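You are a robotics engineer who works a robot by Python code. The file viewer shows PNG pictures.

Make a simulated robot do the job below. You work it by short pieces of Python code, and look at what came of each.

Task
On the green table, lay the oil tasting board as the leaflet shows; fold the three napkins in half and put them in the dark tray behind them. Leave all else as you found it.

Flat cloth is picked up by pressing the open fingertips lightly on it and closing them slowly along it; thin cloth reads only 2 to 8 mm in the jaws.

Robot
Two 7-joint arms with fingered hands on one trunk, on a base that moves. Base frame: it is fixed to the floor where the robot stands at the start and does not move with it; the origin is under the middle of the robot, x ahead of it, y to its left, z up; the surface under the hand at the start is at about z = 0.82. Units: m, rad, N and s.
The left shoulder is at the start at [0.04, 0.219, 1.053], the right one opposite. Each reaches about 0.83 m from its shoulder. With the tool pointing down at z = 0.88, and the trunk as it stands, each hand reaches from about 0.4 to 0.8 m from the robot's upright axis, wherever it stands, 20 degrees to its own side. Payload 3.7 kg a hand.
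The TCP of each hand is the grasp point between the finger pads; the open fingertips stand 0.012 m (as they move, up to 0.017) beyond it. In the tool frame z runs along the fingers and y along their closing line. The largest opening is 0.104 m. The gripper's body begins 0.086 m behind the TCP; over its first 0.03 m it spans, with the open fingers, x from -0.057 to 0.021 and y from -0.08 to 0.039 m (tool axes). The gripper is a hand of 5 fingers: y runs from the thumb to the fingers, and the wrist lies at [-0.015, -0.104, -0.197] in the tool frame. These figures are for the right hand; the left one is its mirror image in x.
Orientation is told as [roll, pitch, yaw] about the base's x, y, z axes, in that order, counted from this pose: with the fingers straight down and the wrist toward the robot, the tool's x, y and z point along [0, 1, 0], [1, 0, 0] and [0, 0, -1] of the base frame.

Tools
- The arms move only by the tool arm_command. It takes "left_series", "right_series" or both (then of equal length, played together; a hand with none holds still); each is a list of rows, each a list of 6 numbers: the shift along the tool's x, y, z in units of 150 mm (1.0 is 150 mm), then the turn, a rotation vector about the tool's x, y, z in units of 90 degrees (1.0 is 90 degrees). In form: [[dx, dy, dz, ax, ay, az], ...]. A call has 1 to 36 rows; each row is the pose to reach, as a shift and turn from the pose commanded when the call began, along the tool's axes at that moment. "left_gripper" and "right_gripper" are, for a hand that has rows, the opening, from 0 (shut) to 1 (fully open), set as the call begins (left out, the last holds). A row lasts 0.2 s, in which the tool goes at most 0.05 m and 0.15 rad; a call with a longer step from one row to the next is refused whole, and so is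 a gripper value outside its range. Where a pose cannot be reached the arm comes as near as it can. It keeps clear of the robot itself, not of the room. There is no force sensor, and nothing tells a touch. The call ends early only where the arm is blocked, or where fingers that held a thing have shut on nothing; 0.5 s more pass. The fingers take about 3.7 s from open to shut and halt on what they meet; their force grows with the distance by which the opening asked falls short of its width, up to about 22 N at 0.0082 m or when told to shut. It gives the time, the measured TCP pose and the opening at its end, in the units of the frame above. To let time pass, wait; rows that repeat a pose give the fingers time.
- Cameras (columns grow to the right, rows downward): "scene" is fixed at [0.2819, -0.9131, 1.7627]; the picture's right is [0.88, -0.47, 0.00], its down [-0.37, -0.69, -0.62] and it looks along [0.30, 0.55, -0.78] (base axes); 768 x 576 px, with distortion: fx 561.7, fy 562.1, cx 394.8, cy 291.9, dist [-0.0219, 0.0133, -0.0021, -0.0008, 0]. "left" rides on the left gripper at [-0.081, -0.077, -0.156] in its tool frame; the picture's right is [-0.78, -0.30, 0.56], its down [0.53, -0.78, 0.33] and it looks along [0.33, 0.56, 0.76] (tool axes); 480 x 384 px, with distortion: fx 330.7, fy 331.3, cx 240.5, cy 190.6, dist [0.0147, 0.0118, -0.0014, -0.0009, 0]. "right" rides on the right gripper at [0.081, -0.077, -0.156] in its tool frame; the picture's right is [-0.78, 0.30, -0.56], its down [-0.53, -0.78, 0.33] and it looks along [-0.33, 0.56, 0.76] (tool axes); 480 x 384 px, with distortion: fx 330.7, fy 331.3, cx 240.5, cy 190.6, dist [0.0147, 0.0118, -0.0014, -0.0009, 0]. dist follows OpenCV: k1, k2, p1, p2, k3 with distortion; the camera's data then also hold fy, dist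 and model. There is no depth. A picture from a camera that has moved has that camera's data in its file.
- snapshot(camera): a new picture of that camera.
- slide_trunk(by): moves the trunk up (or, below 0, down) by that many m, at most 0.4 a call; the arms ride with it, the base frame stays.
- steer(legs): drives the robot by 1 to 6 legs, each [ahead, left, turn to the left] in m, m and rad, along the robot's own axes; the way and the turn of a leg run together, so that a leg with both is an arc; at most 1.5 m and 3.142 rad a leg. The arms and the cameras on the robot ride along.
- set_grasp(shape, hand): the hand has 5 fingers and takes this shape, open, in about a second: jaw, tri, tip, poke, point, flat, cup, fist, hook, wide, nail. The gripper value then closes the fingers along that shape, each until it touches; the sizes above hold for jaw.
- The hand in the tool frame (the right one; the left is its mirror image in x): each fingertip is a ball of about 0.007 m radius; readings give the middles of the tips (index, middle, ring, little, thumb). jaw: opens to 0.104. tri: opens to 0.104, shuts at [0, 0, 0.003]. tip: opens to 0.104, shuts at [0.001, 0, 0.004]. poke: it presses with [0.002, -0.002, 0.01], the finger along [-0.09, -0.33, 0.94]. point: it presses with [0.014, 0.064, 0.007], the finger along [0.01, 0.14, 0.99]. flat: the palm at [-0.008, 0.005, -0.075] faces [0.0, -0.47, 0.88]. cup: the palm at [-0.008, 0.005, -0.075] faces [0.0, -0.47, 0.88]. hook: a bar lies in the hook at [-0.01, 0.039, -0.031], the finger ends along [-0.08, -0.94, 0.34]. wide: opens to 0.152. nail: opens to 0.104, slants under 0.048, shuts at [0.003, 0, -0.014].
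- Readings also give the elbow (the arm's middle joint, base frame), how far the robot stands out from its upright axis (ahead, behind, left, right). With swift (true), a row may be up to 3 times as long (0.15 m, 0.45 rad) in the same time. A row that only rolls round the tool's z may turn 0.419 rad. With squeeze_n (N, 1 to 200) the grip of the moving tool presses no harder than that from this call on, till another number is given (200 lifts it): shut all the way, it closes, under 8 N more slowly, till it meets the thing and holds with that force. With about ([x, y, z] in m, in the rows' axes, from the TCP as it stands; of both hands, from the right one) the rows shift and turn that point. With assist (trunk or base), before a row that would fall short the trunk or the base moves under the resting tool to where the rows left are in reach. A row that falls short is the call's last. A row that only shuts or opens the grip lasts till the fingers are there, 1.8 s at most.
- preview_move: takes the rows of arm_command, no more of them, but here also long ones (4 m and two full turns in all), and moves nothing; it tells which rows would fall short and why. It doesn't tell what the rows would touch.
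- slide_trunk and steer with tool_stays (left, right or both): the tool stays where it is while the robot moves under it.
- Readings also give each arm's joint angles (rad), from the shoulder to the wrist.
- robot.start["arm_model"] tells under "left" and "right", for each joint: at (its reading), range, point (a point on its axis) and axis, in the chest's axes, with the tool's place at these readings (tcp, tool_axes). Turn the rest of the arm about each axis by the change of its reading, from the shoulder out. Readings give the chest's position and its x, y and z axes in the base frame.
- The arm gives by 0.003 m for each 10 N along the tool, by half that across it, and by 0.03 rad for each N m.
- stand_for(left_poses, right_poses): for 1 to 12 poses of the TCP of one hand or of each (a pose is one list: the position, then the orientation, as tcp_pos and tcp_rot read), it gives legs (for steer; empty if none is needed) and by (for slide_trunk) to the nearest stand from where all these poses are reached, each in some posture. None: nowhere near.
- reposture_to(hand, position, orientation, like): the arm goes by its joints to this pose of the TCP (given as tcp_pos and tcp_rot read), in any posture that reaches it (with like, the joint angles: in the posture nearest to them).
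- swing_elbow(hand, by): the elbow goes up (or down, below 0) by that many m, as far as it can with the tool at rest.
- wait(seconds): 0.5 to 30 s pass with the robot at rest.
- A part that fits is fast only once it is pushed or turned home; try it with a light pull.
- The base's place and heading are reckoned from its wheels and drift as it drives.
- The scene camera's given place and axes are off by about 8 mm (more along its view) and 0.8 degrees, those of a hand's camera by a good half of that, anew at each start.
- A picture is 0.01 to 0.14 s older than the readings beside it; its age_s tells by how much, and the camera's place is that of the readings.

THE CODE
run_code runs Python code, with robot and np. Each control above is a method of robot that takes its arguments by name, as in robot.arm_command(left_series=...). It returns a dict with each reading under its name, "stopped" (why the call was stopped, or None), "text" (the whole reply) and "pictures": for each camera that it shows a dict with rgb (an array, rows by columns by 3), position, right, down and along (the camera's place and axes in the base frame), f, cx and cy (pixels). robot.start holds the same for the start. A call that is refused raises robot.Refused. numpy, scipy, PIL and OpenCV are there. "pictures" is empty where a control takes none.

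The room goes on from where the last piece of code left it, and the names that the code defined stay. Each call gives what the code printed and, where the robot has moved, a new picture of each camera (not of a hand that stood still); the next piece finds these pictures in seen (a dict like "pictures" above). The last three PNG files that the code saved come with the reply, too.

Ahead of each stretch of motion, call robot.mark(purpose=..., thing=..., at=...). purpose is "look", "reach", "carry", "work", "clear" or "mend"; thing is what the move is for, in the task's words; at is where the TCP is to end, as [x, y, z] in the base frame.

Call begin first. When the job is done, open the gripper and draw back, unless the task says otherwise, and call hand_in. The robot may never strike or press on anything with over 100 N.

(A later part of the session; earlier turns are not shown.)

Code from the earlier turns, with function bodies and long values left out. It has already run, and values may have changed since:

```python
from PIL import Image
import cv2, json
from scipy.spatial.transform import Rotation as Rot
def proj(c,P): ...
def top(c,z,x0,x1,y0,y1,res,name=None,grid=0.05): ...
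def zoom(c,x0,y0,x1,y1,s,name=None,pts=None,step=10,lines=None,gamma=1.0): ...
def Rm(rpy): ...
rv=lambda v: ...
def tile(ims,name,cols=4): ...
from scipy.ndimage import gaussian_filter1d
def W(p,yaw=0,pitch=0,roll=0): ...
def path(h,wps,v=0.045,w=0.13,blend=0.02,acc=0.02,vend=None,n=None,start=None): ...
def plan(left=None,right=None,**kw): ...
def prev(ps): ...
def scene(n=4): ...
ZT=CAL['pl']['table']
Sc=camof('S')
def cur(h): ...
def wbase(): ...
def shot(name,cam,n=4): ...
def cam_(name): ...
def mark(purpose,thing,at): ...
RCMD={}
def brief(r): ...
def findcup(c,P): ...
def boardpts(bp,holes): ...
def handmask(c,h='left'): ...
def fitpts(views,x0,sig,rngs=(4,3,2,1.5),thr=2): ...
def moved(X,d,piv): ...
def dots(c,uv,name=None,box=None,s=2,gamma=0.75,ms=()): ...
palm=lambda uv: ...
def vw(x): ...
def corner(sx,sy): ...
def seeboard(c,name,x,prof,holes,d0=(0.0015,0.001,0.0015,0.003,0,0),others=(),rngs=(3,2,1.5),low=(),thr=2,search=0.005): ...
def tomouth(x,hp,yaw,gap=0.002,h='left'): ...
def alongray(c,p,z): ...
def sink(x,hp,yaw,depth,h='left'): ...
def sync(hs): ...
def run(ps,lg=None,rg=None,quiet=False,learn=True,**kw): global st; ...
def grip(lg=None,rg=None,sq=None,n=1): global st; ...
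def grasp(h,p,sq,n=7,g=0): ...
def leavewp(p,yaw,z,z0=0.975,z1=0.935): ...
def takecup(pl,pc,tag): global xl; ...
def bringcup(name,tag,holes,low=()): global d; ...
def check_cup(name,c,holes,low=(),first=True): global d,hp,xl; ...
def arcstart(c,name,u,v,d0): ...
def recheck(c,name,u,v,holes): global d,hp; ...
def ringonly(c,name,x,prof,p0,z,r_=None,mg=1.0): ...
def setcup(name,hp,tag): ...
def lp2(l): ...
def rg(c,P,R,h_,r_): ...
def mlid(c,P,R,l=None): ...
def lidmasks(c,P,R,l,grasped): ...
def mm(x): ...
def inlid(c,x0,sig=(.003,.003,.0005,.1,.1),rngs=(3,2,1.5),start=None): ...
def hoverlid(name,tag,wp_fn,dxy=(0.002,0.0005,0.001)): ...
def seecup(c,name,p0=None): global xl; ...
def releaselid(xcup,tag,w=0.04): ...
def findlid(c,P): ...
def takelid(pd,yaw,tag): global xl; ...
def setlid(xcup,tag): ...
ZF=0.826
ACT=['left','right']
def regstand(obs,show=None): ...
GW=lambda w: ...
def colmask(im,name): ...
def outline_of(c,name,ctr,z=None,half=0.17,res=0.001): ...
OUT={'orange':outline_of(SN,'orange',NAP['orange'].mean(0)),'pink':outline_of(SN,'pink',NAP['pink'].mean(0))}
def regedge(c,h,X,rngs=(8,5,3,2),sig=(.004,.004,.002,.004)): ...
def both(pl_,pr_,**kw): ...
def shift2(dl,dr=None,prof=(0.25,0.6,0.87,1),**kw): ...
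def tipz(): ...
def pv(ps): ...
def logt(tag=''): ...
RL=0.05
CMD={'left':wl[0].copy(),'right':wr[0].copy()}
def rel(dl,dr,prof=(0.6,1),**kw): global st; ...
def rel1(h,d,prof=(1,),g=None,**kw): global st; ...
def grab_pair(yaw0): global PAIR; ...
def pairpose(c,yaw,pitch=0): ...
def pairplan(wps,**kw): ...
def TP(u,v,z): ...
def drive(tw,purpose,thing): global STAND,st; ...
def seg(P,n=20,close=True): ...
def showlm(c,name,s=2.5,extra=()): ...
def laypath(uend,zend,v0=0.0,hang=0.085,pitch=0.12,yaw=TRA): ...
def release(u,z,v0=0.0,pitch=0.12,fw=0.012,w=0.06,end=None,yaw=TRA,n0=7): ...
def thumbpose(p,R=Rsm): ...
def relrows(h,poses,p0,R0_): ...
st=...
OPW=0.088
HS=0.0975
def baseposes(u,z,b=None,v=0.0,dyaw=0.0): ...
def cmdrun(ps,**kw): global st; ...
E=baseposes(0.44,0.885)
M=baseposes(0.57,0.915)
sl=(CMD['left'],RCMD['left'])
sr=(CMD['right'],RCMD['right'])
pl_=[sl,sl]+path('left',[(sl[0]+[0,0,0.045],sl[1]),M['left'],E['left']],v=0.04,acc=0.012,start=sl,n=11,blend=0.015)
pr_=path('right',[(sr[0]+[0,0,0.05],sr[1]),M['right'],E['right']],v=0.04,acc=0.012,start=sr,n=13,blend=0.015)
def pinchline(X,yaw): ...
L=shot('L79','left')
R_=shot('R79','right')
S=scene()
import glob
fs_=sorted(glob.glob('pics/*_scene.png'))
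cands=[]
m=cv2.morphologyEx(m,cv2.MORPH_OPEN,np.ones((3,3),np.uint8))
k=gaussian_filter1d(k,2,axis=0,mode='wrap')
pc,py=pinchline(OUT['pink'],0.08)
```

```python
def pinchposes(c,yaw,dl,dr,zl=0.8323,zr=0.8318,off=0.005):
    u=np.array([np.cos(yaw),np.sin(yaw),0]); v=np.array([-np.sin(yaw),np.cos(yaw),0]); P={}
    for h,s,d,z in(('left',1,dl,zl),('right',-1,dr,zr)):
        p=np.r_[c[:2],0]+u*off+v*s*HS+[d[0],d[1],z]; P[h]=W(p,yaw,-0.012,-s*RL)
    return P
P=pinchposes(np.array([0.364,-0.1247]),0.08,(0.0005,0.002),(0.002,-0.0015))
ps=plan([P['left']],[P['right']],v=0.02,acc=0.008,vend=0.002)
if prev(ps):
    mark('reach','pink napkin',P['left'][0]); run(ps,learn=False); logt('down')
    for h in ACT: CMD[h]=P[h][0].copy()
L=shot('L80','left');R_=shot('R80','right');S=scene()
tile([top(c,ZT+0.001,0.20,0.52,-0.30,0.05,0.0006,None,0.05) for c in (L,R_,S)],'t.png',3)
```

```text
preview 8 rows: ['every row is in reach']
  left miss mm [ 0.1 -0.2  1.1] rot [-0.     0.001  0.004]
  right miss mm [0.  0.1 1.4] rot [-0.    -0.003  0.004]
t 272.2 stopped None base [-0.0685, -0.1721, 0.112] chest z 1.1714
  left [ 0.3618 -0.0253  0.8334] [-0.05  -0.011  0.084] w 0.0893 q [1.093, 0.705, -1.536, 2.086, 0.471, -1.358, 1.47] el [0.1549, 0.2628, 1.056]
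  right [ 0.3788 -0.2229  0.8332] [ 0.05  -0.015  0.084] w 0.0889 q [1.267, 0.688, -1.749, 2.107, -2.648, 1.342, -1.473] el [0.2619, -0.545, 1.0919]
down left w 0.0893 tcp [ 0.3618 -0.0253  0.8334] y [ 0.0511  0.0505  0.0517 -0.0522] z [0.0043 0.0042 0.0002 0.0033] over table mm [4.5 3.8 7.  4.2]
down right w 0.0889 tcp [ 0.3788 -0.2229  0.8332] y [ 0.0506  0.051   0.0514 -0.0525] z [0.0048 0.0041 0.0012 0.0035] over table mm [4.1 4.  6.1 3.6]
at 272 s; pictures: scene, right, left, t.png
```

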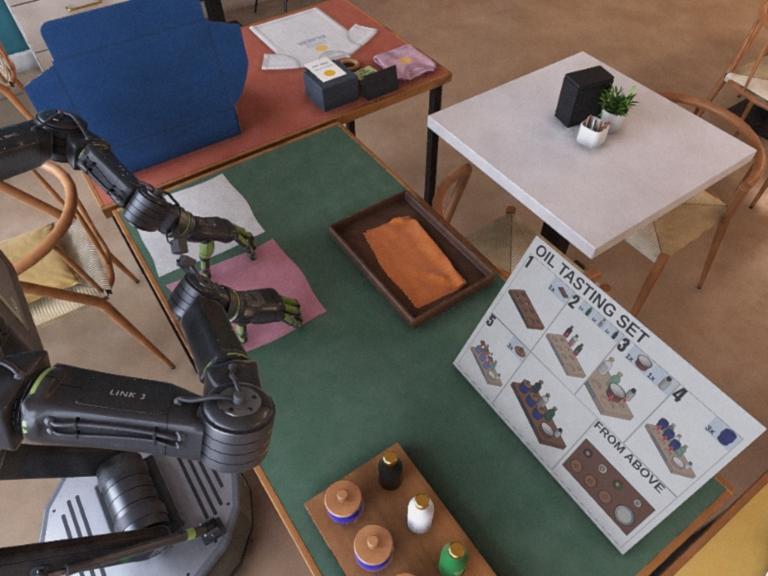

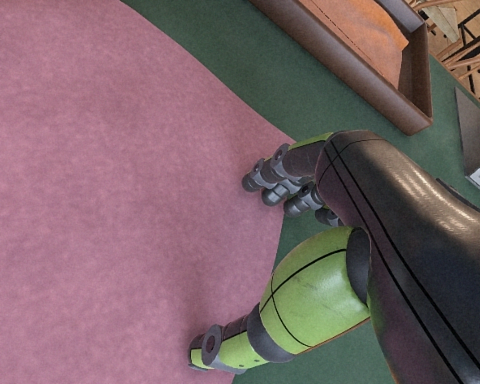

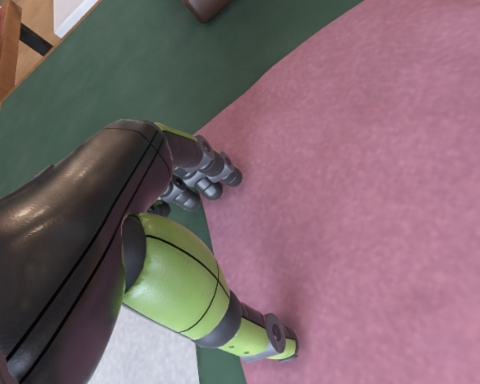

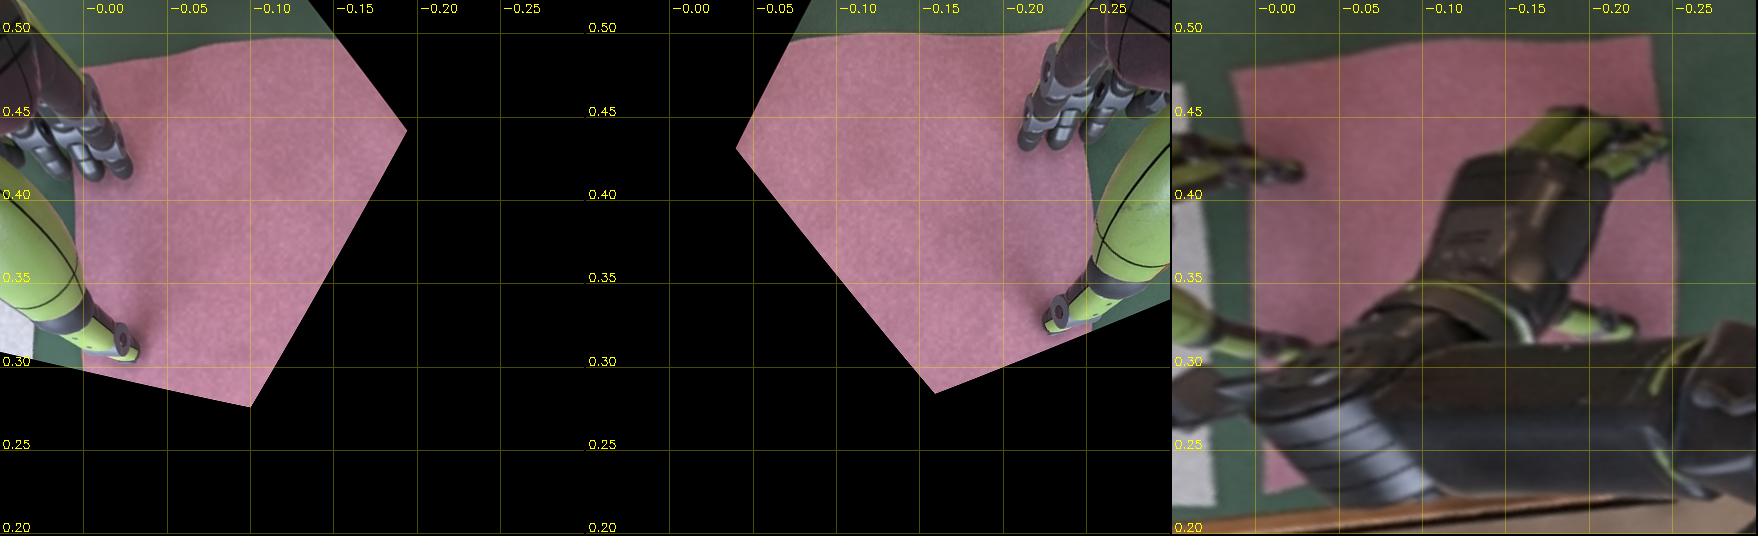

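```python
mark('work','pink napkin',P['left'][0])
rel([0,0,0.0002],[0,0,0.0005],prof=(1,)*17,lg=0,rg=0,squeeze_n=14); logt('shut')
L=shot('L81','left');R_=shot('R81','right');S=scene()
tile([top(c,ZT+0.001,0.20,0.52,-0.30,0.05,0.0006,None,0.05) for c in (L,R_,S)],'t.png',3)
tile([zoom(L,160,150,360,330,4,step=20),zoom(R_,125,150,325,330,4,step=20)],'z.png',2)
```

```text
t 276.5 stopped stopped in row 1 (left hand): the held thing left the tool; the commanded pose is now the measured one {'left': [0.8, -0.3, 1.2], 'right': [0.0, 0.3, 1.6]} {'left': [0.001, -0.0, 0.003], 'right': [-0.0, -0.003, 0.006]}
shut left w 0.0133 tcp [ 0.3625 -0.0255  0.8337] y [-0.0002  0.0282  0.0028 -0.0134] z [0.003  0.0043 0.0005 0.0027] over table mm [5.6 3.9 6.6 5.5]
shut right w 0.0112 tcp [ 0.3788 -0.2227  0.8339] y [-0.0013  0.0269  0.0016 -0.0127] z [0.0031 0.0053 0.0006 0.0028] over table mm [5.7 3.1 6.7 5.5]
at 278 s; pictures: scene, right, left, t.png, z.png
```

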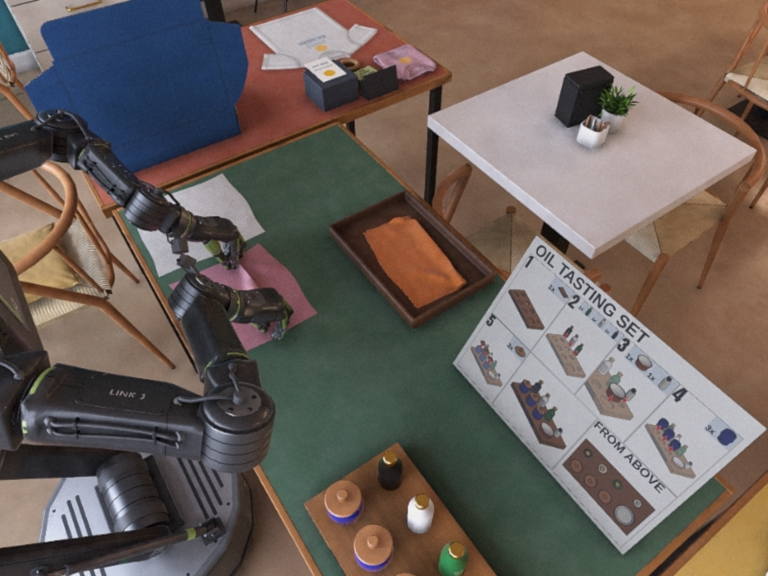

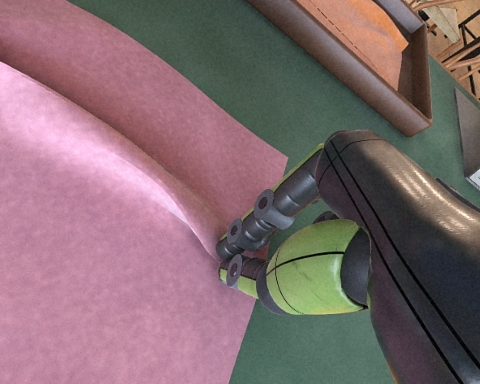

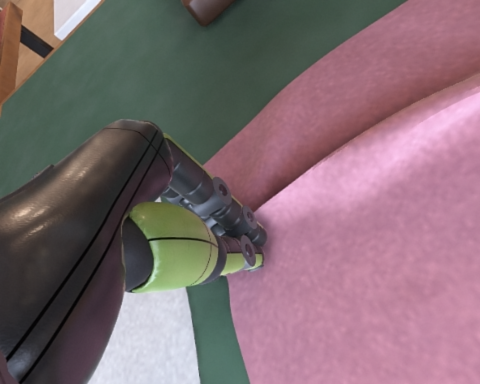

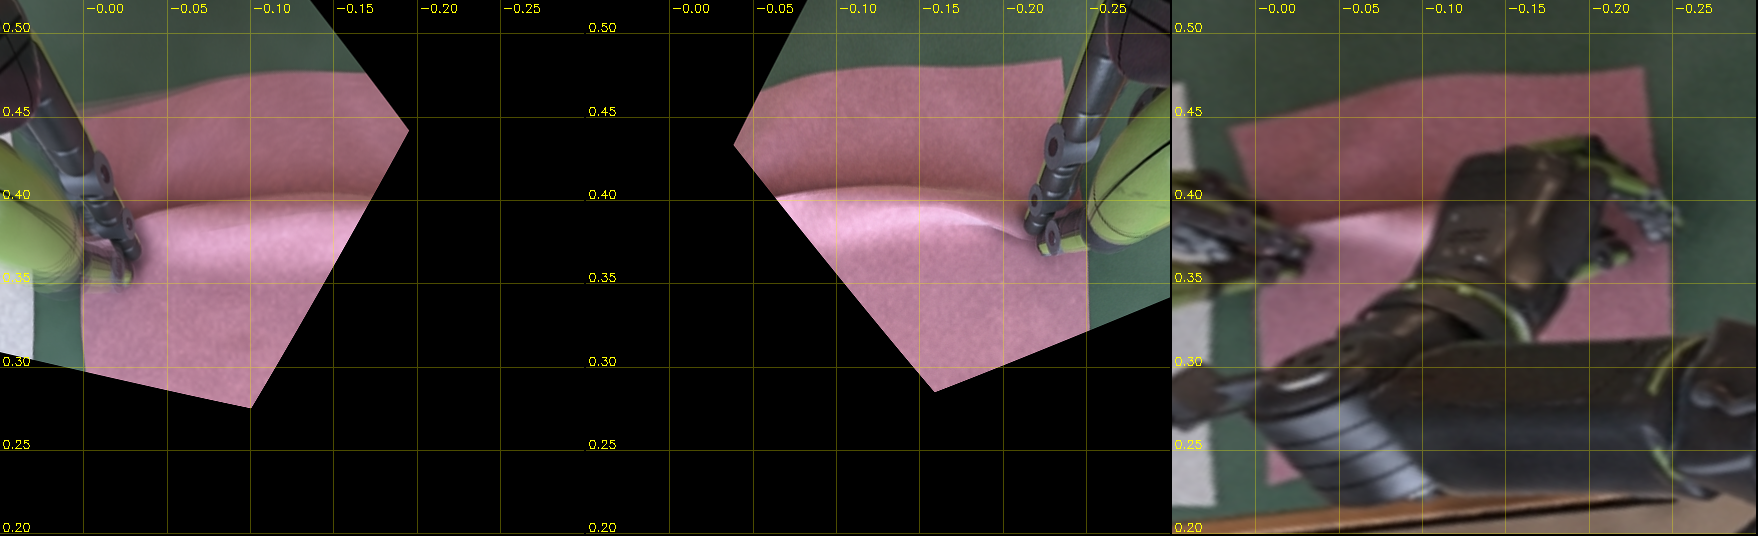

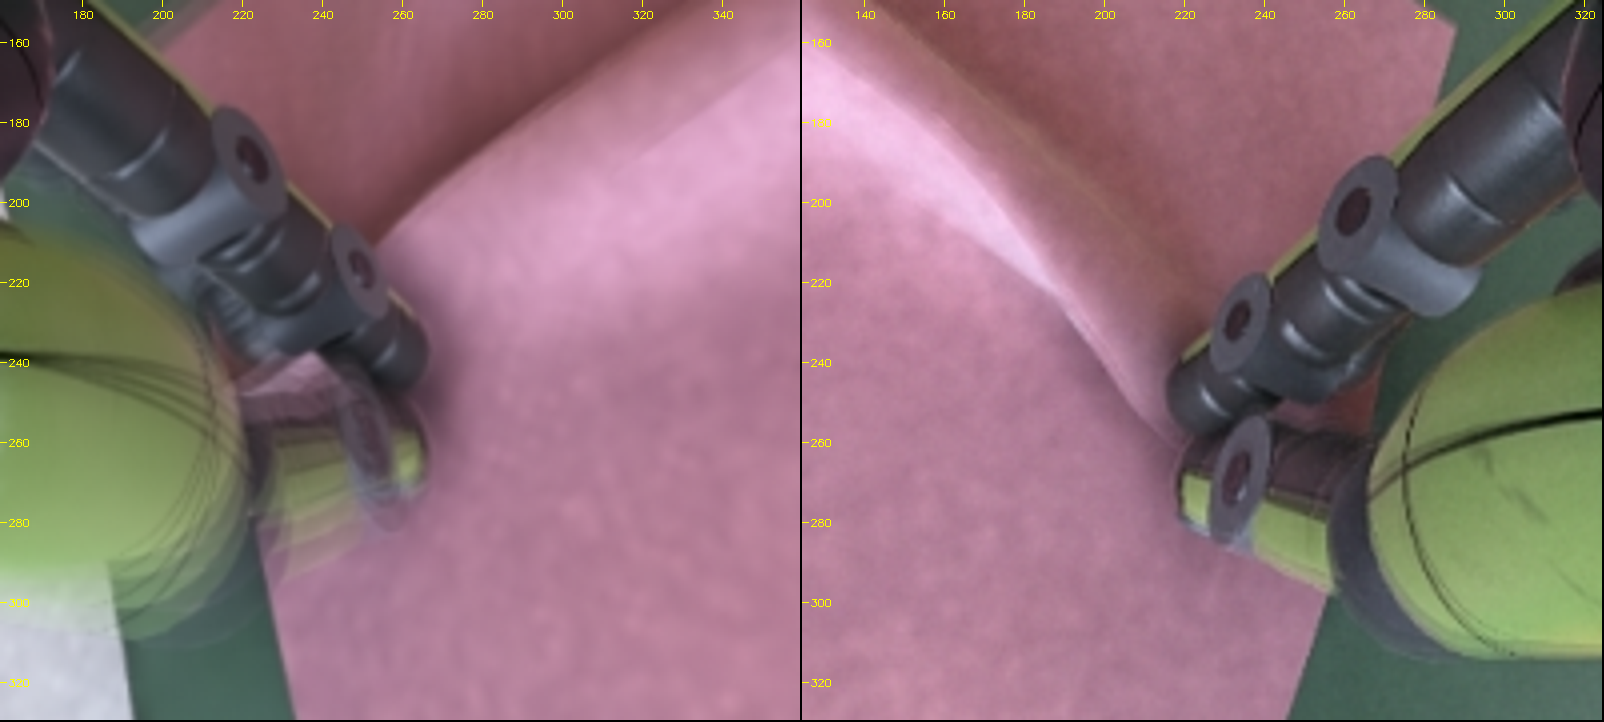

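```python
L=shot('L82','left');R_=shot('R82','right');S=scene(); sync(ACT)
r_=robot.snapshot(camera='left'); print({k_:r_[k_] for k_ in r_ if 'width' in k_ or 'fingertips' in k_})
tile([top(c,ZT+0.001,0.20,0.52,-0.30,0.05,0.0006,None,0.02) for c in (L,R_,S)],'t.png',3)
print(cur('left')[0],cur('right')[0],wbase())
```

```text
{}
[ 0.3635 -0.0258  0.8343] [ 0.3799 -0.2226  0.8345] [-0.0722 -0.1711  0.1136]
at 278 s; pictures: t.png
```

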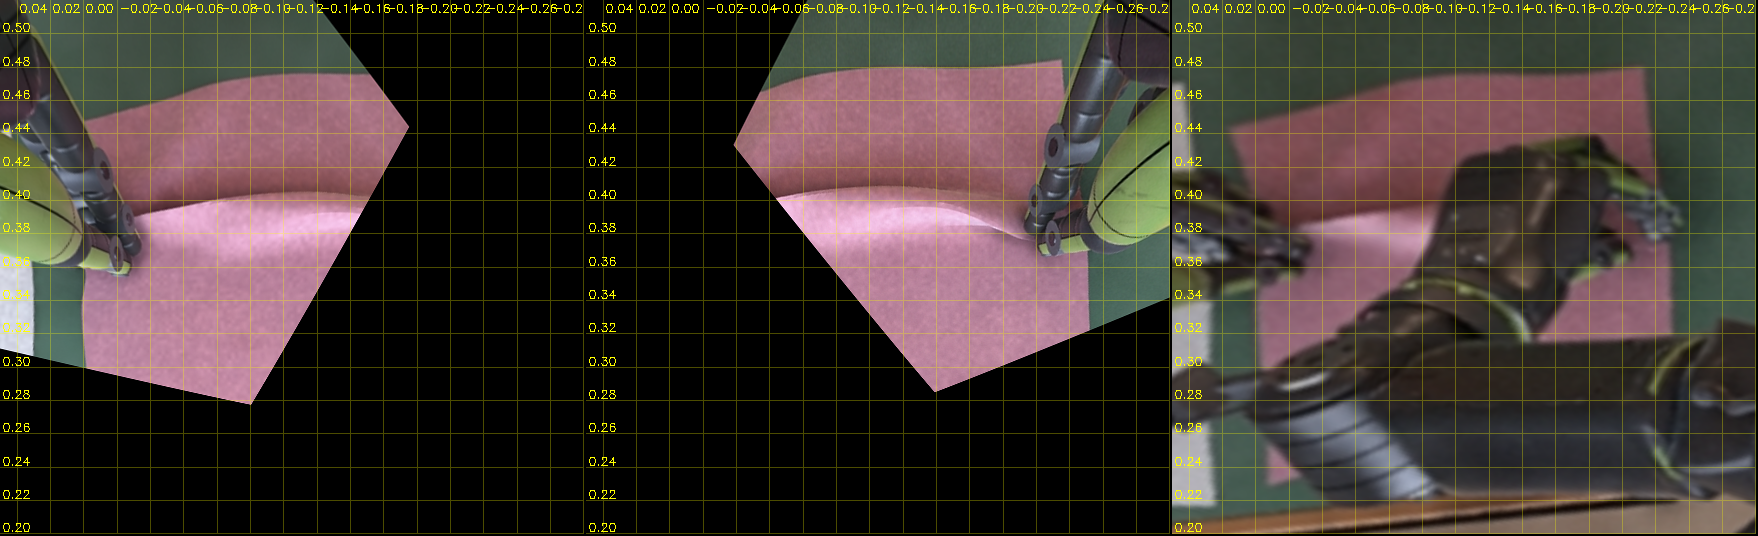

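```python
for h in ACT: RCMD[h]=cur(h)[1]; CMD[h]=cur(h)[0].copy()
YW=0.08; UU=np.array([np.cos(YW),np.sin(YW),0])
A={'left':W([0.366,-0.0255,0.8345],YW,0.02,-RL),'right':W([0.393,-0.2215,0.8343],YW,0.02,RL)}
DR={'left':0.045,'right':0.056}
pv_=plan([A['left'],(A['left'][0]-UU*DR['left'],A['left'][1])],[A['right'],(A['right'][0]-UU*DR['right'],A['right'][1])]); prev(pv_)
ps={}
for h in ACT:
    p0,R0_=cur(h); up=p0+[0,0,0.024]
    a=path(h,[(up,R0_)],n=3); b=path(h,[(A[h][0]+[0,0,0.022],A[h][1])],start=a[-1],n=8); c=path(h,[A[h]],start=b[-1],n=5,acc=0.006,vend=0.002); ps[h]=a+b+c
mark('mend','pink napkin',A['left'][0]); cmdrun(ps,left_gripper=GW(0.076),right_gripper=GW(0.076),squeeze_n=200); logt('down')
L=shot('L83','left');R_=shot('R83','right');S=scene()
tile([top(c,ZT+0.001,0.20,0.52,-0.30,0.05,0.0006,None,0.05) for c in (L,R_,S)],'t.png',3)
```

```text
preview 4 rows: ['every row is in reach']
  left miss mm [-0.7  0.2  1.3] [-0.    -0.003  0.004]
  right miss mm [-0.2 -0.4  0.3] [-0.002 -0.005 -0.002]
t 281.4 stopped None base [-0.0685, -0.1721, 0.112] chest z 1.1715
  left [ 0.3653 -0.0253  0.8358] [-0.05   0.017  0.084] w 0.0749 q [1.096, 0.696, -1.508, 2.059, 0.522, -1.356, 1.435] el [0.1569, 0.261, 1.056]
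  right [ 0.3928 -0.2219  0.8346] [0.047 0.015 0.078] w 0.0756 q [1.283, 0.675, -1.726, 2.042, -2.576, 1.312, -1.524] el [0.2659, -0.541, 1.0949]
down left w 0.0749 tcp [ 0.3653 -0.0253  0.8358] y [ 0.0458  0.0455  0.0456 -0.0466] z [0.0031 0.0041 0.0002 0.0026] over table mm [6.8 4.9 8.1 8.6]
down right w 0.0756 tcp [ 0.3928 -0.2219  0.8346] y [ 0.0444  0.044   0.046  -0.0462] z [ 0.004   0.0038 -0.0005  0.0026] over table mm [4.8 4.2 7.7 7.3]
at 281 s; pictures: scene, right, left, t.png
```

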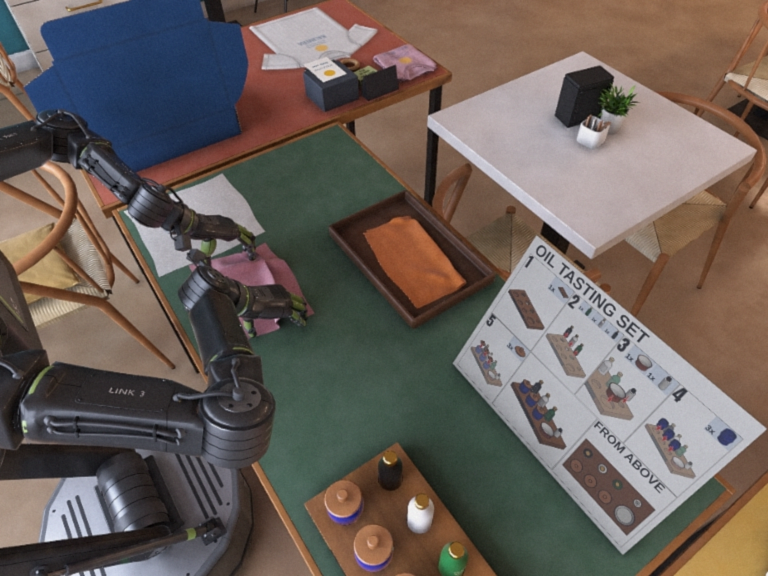

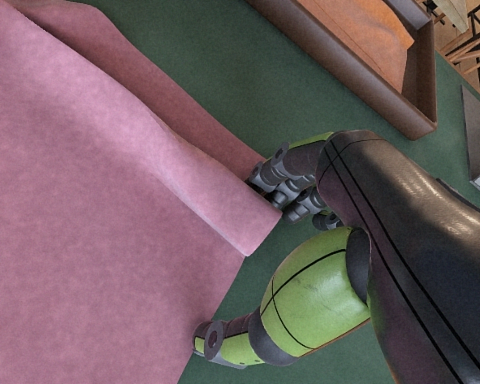

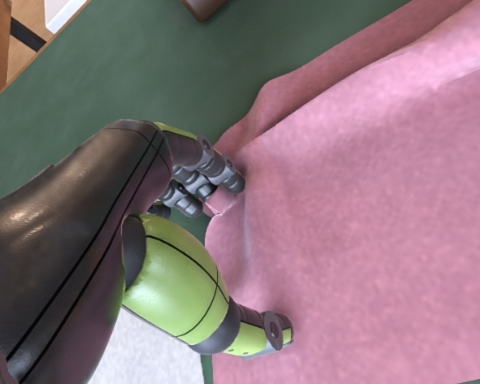

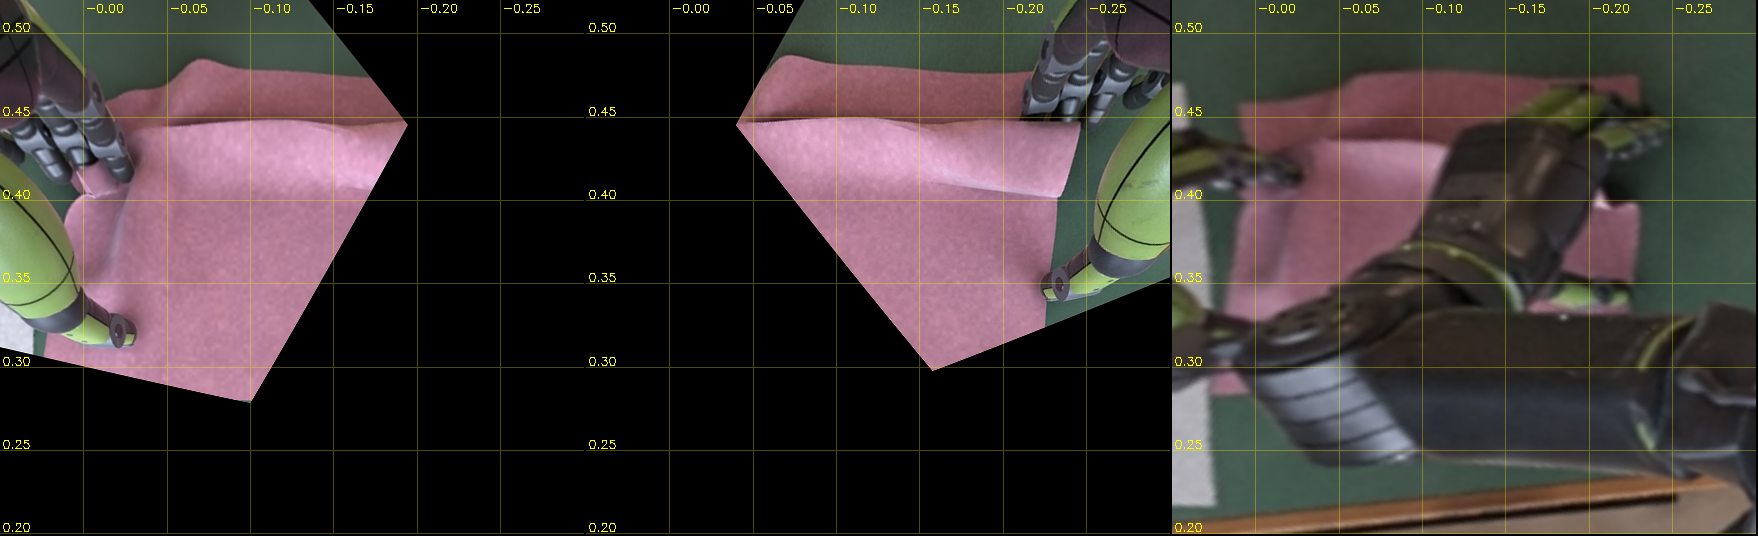

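```python
zoom(L,140,0,480,384,3,'l.png',step=20,gamma=1.2); zoom(R_,0,0,340,384,3,'r.png',step=20,gamma=1.2)
uv=proj(S,np.array([[0.39,-0.11,ZT]]))[0]
zoom(S,uv[0]-90,uv[1]-75,uv[0]+90,uv[1]+75,6,'s.png',step=10,gamma=0.9);
print(L['position'],R_['position'])
```

```text
[ 0.2955 -0.1011  0.9969] [ 0.3129 -0.1526  0.9952]
at 281 s; pictures: l.png, r.png, s.png
```

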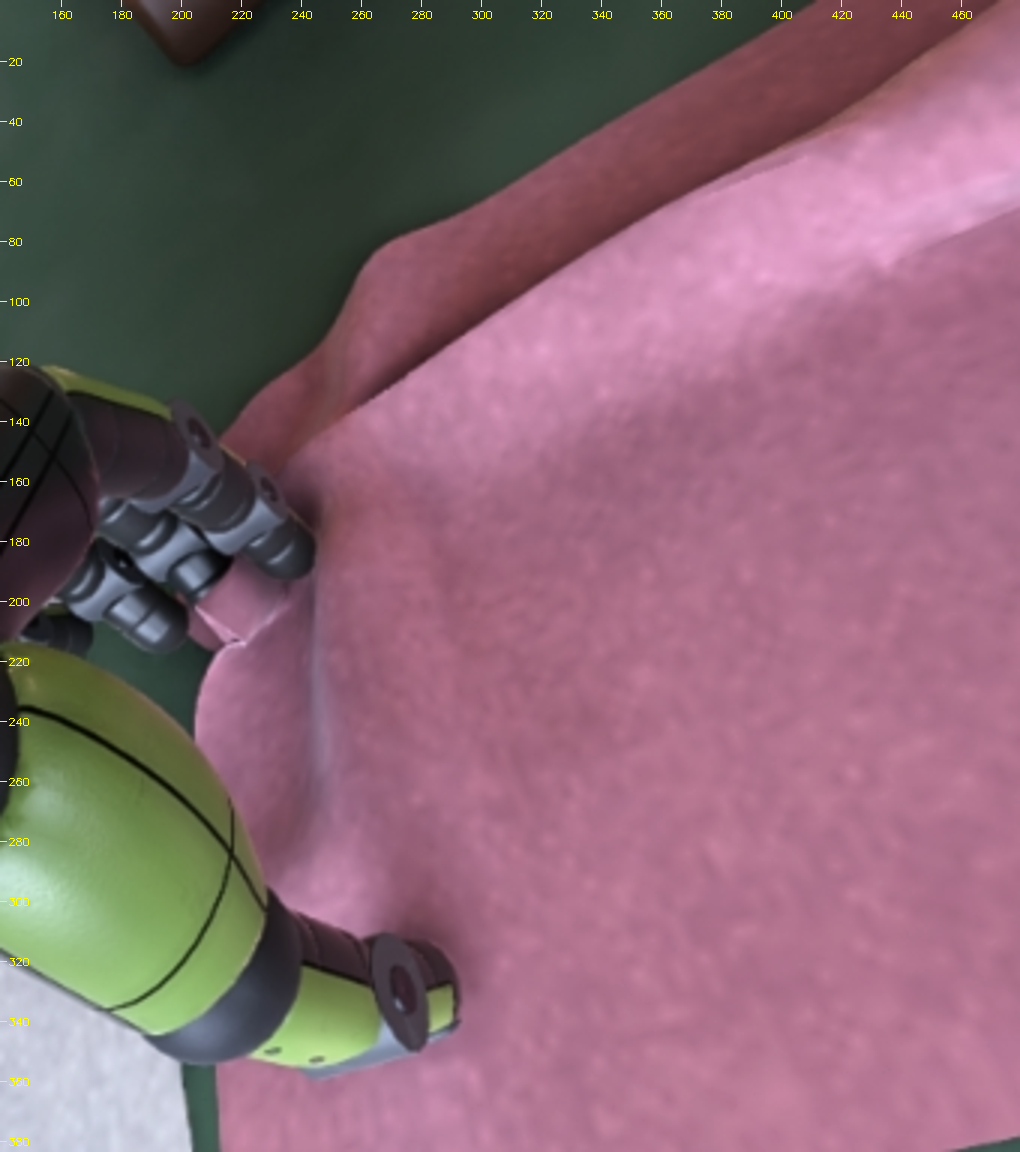

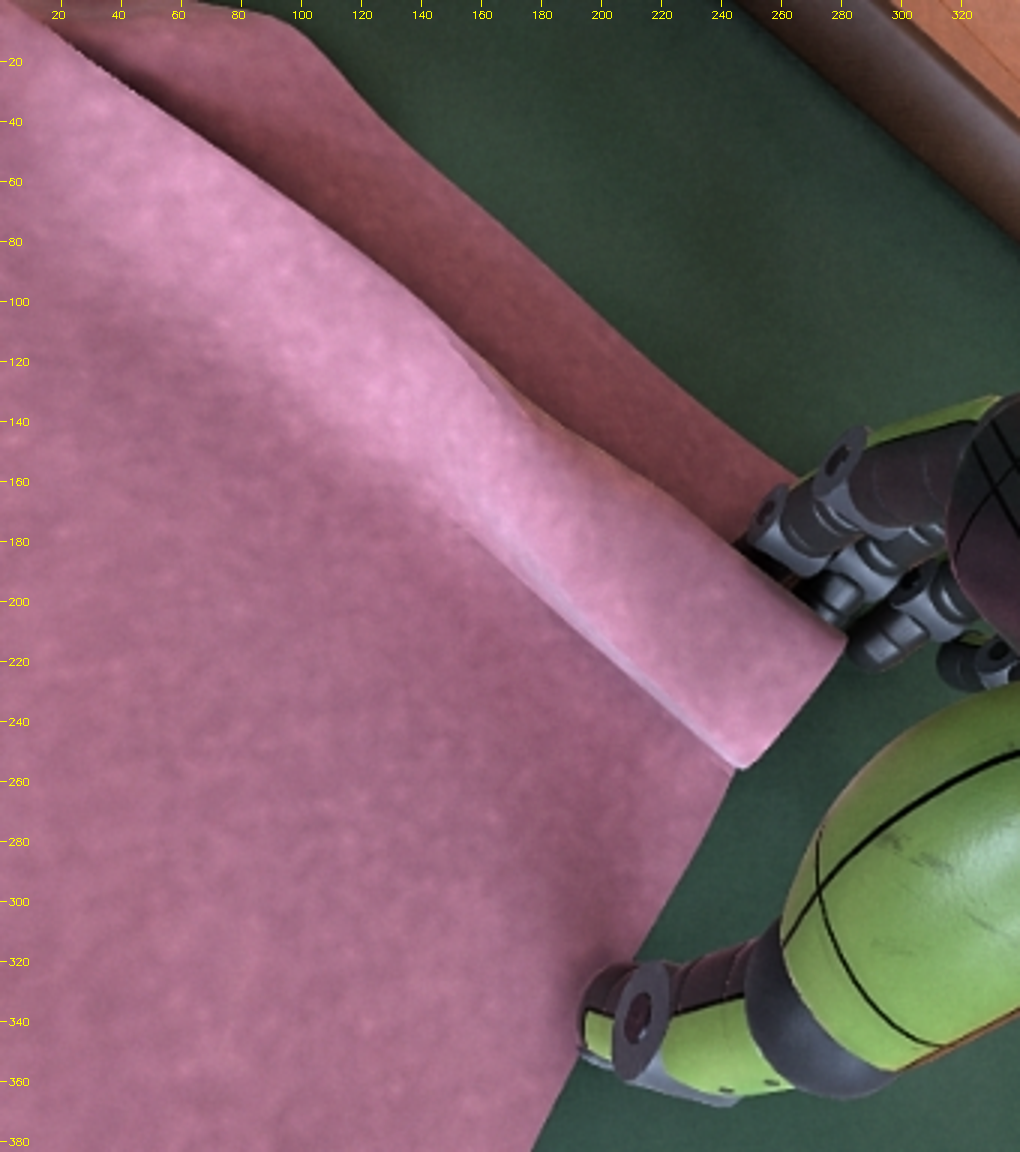

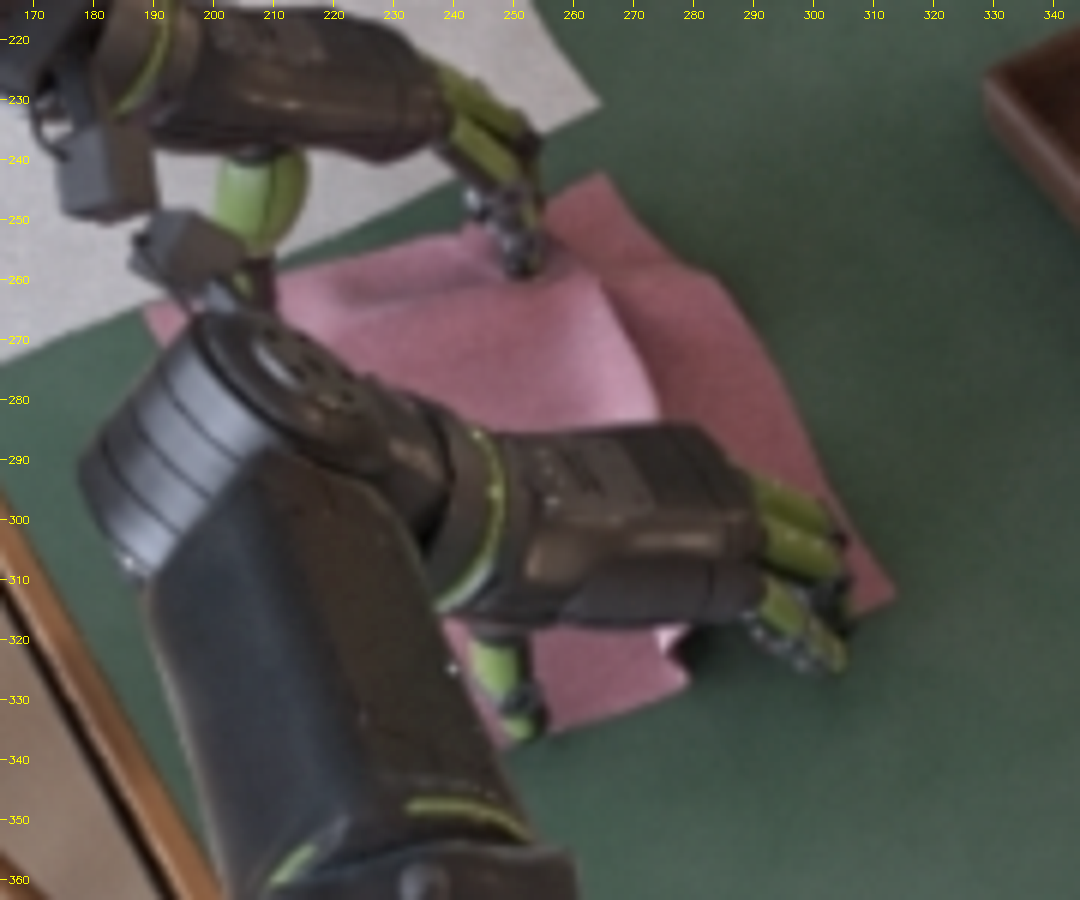

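```python
ps={h:path(h,[(CMD[h]+[0,0,0.045],RCMD[h])],start=(CMD[h],RCMD[h]),n=5) for h in ACT}
mark('mend','pink napkin',ps['left'][-1][0]); cmdrun(ps)
L=shot('L84','left');R_=shot('R84','right');S=scene()
tile([top(c,ZT+0.001,0.20,0.52,-0.30,0.05,0.0006,None,0.05) for c in (L,R_,S)],'t.png',3)
```

```text
left miss mm [-0.6  0.9 -1.1] [0.    0.004 0.002]
  right miss mm [-0.7 -0.6 -2.1] [-0.002  0.003 -0.001]
t 282.8 stopped None base [-0.0685, -0.1721, 0.112] chest z 1.1711
  left [ 0.3654 -0.0246  0.8784] [-0.049  0.024  0.082] w 0.0749 q [1.185, 0.709, -1.466, 2.119, 0.639, -1.429, 1.417] el [0.164, 0.2652, 1.078]
  right [ 0.3923 -0.2221  0.8772] [0.049 0.023 0.079] w 0.0763 q [1.365, 0.695, -1.674, 2.103, -2.459, 1.374, -1.555] el [0.2679, -0.546, 1.1171]
at 283 s; pictures: scene, right, left, t.png
```

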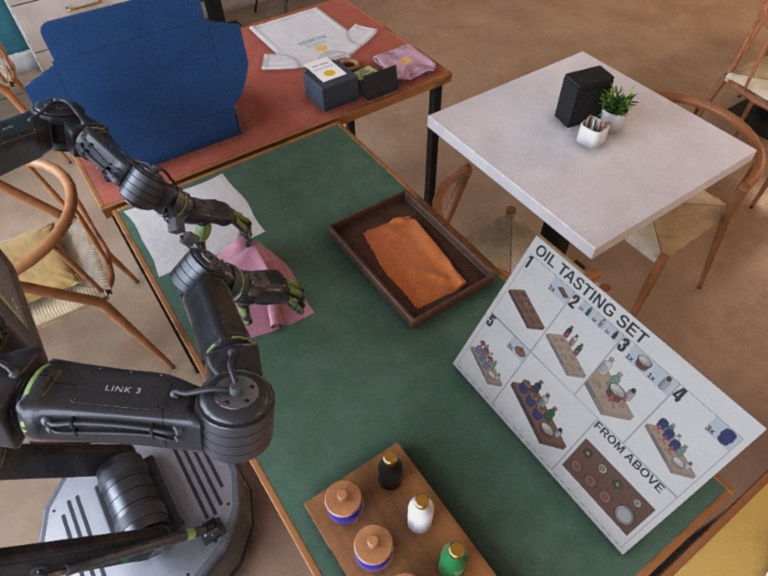

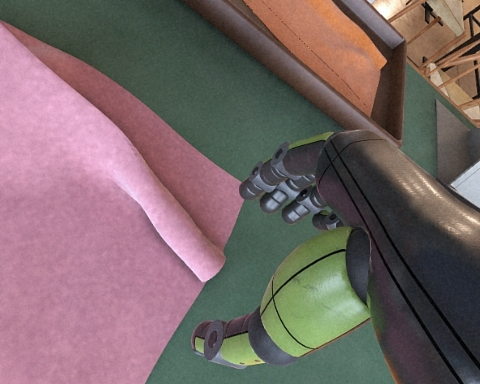

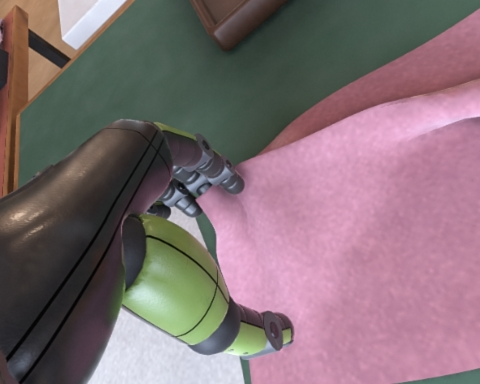

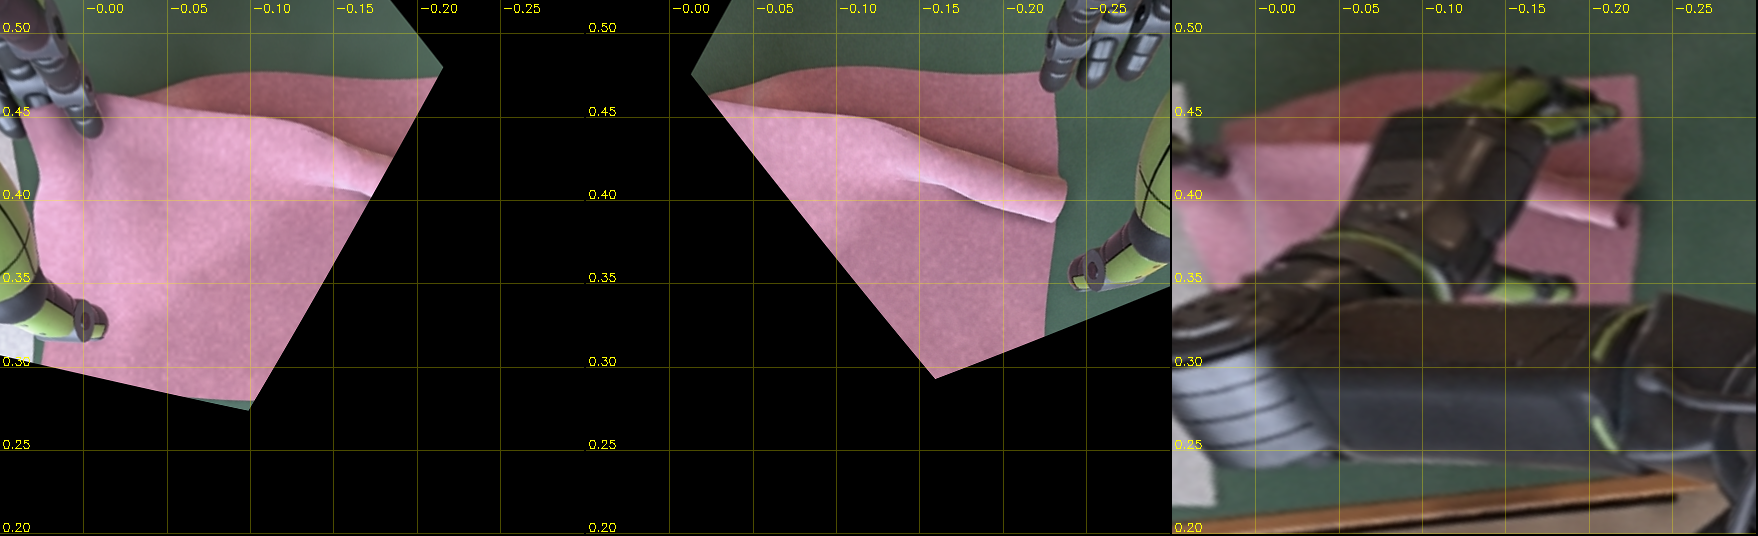

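```python
L=shot('L85','left',8)
L79=cam_('L79')
tile([zoom(L,160,130,270,250,7,step=10),zoom(cam_('L83'),160,130,270,250,7,step=10)],'l.png',2)
S=scene(8); uv=proj(S,np.array([[0.41,-0.015,0.875]]))[0]
zoom(S,uv[0]-35,uv[1]-35,uv[0]+35,uv[1]+35,12,'s.png',step=10,gamma=0.8);
p,R=cur('left'); F=np.array(st['left_fingertips']); print(F,proj(L,p+F@R.T).round(1),proj(S,p+F@R.T).round(1))
```

```text
[[-0.0056  0.0458  0.0031]
 [ 0.0114  0.0447  0.0043]
 [ 0.0271  0.0456  0.0002]
 [ 0.0427  0.0472 -0.0144]
 [-0.0001 -0.0466  0.0026]] [[232.9 182.1]
 [214.8 197.9]
 [193.2 207.2]
 [160.6 211.1]
 [277.1 329.6]] [[246.1 242.8]
 [242.6 238.9]
 [239.7 233.3]
 [236.1 224.1]
 [204.3 258.1]]
at 283 s; pictures: l.png, s.png
```

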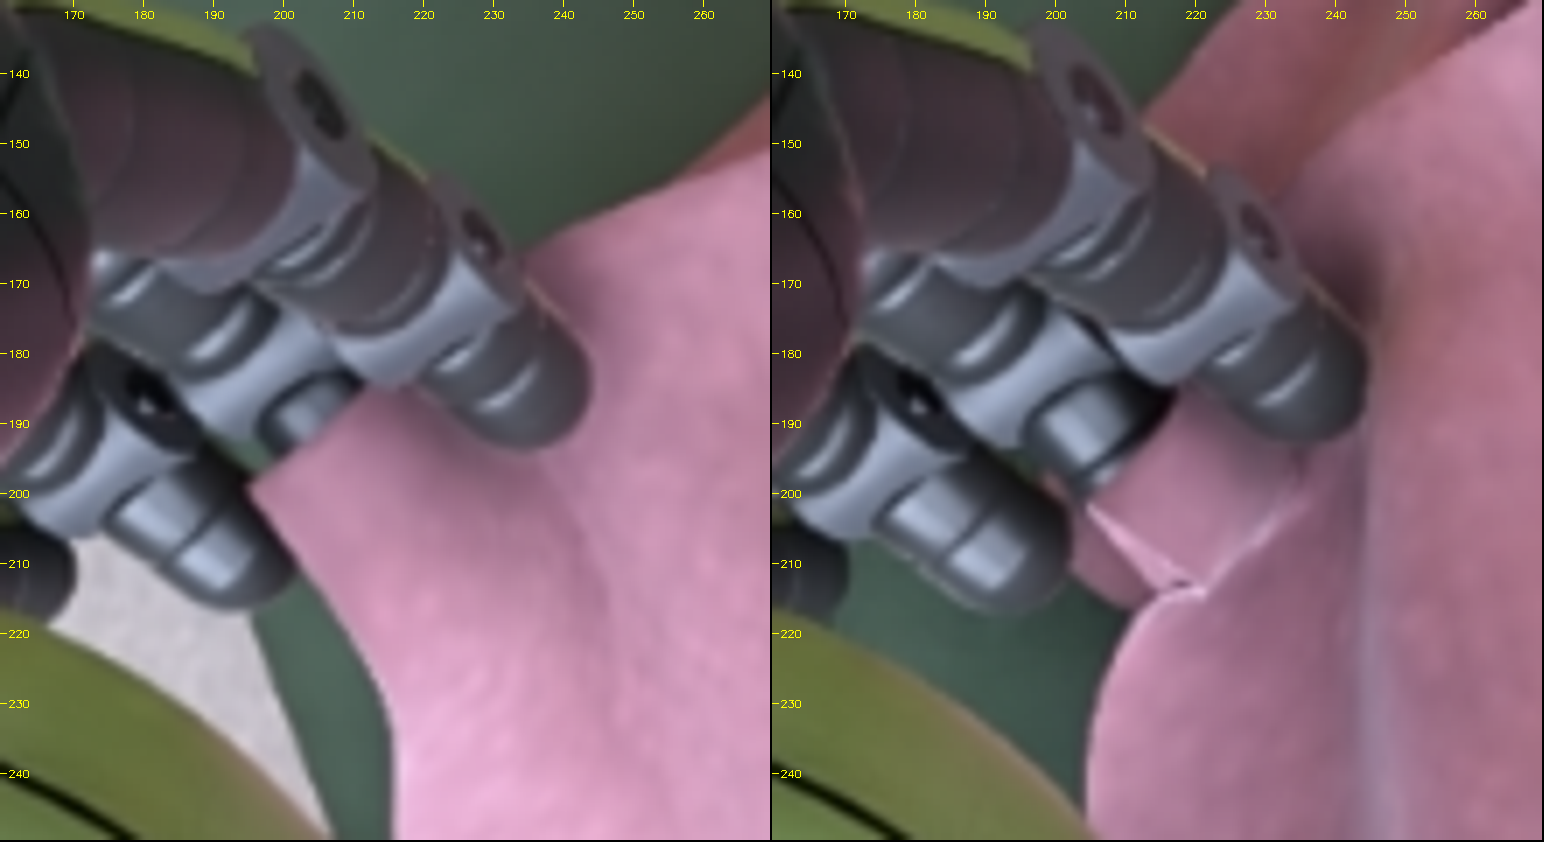

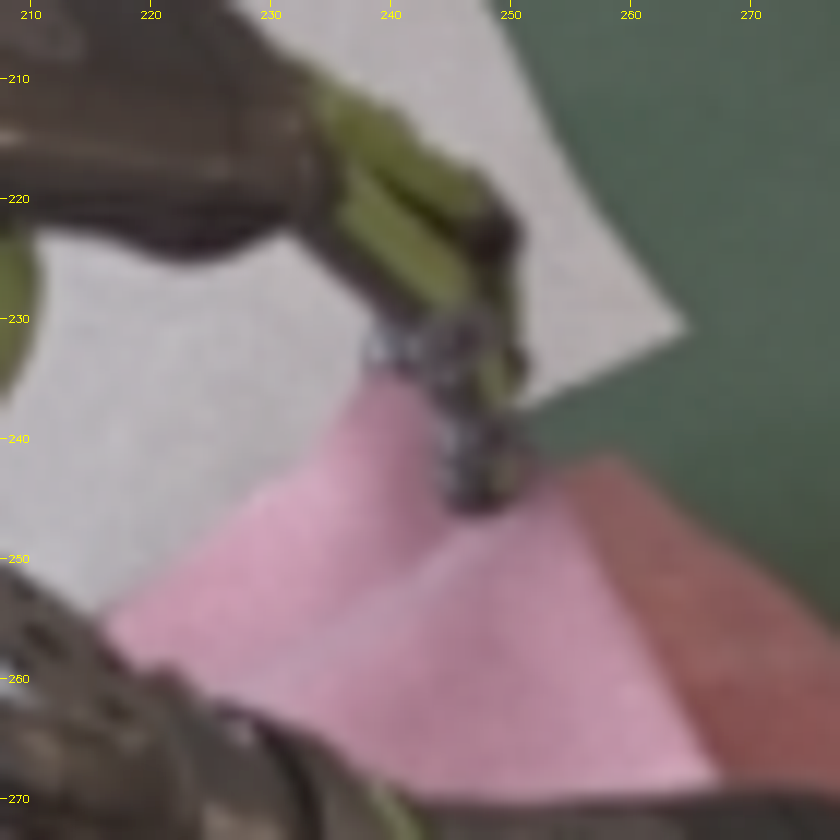

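```python
THB={h:np.array([0.0,-0.0464,0.003]) for h in ACT}
def tpose(h,p,yaw,pitch,roll,th=None):
    R=Rm([roll,pitch,yaw]); return (np.array(p,float)-R@(THB[h] if th is None else th),R)
ZC=ZT+0.0035+0.007
A={'left':tpose('left',[0.348,-0.02,ZC-0.0008],0.0,-0.27,-0.08),'right':tpose('right',[0.347,-0.204,ZC-0.0003],0.02,-0.27,0.08)}
ps={h:path(h,[(A[h][0]+[0,0,0.018],A[h][1]),A[h]],start=(CMD[h],RCMD[h]),n=9,acc=0.006,vend=0.002,blend=0.008) for h in ACT}
print(min(np.linalg.norm((a[0]+a[1]@[-0.081,-0.077,-0.156])-(b[0]+b[1]@[0.081,-0.077,-0.156])) for a,b in zip(ps['left'],ps['right'])))
mark('mend','pink napkin',A['left'][0]); cmdrun(ps); logt('pin')
L=shot('L86','left');R_=shot('R86','right');S=scene()
tile([top(c,ZT+0.001,0.20,0.52,-0.30,0.05,0.0006,None,0.05) for c in (L,R_,S)],'t.png',3)
```

```text
0.04944683087055177
  left miss mm [-0.8  0.5  1.4] [-0.     0.005 -0.001]
  right miss mm [-1.3  0.4  1.2] [ 0.     0.006 -0.001]
t 285.1 stopped None base [-0.0685, -0.1721, 0.112] chest z 1.1727
  left [ 0.3911 -0.0192  0.8447] [-0.08  -0.265 -0.001] w 0.0742 q [1.021, 0.777, -1.543, 2.103, 0.147, -1.18, 1.494] el [0.1311, 0.2779, 1.0479]
  right [ 0.3896 -0.2029  0.845 ] [ 0.081 -0.264  0.019] w 0.0756 q [1.573, 0.461, -2.213, 2.136, -2.85, 1.408, -0.922] el [0.3021, -0.4809, 1.162]
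pin left w 0.0742 tcp [ 0.3911 -0.0192  0.8447] y [ 0.0458  0.0447  0.0456 -0.0466] z [0.0031 0.0043 0.0002 0.0026] over table mm [28.8 26.  29.   4.7]
pin right w 0.0756 tcp [ 0.3896 -0.2029  0.845 ] y [ 0.0444  0.046   0.046  -0.045 ] z [ 0.004   0.0036 -0.0005  0.0036] over table mm [27.8 27.3 30.   4.5]
at 285 s; pictures: scene, right, left, t.png
```

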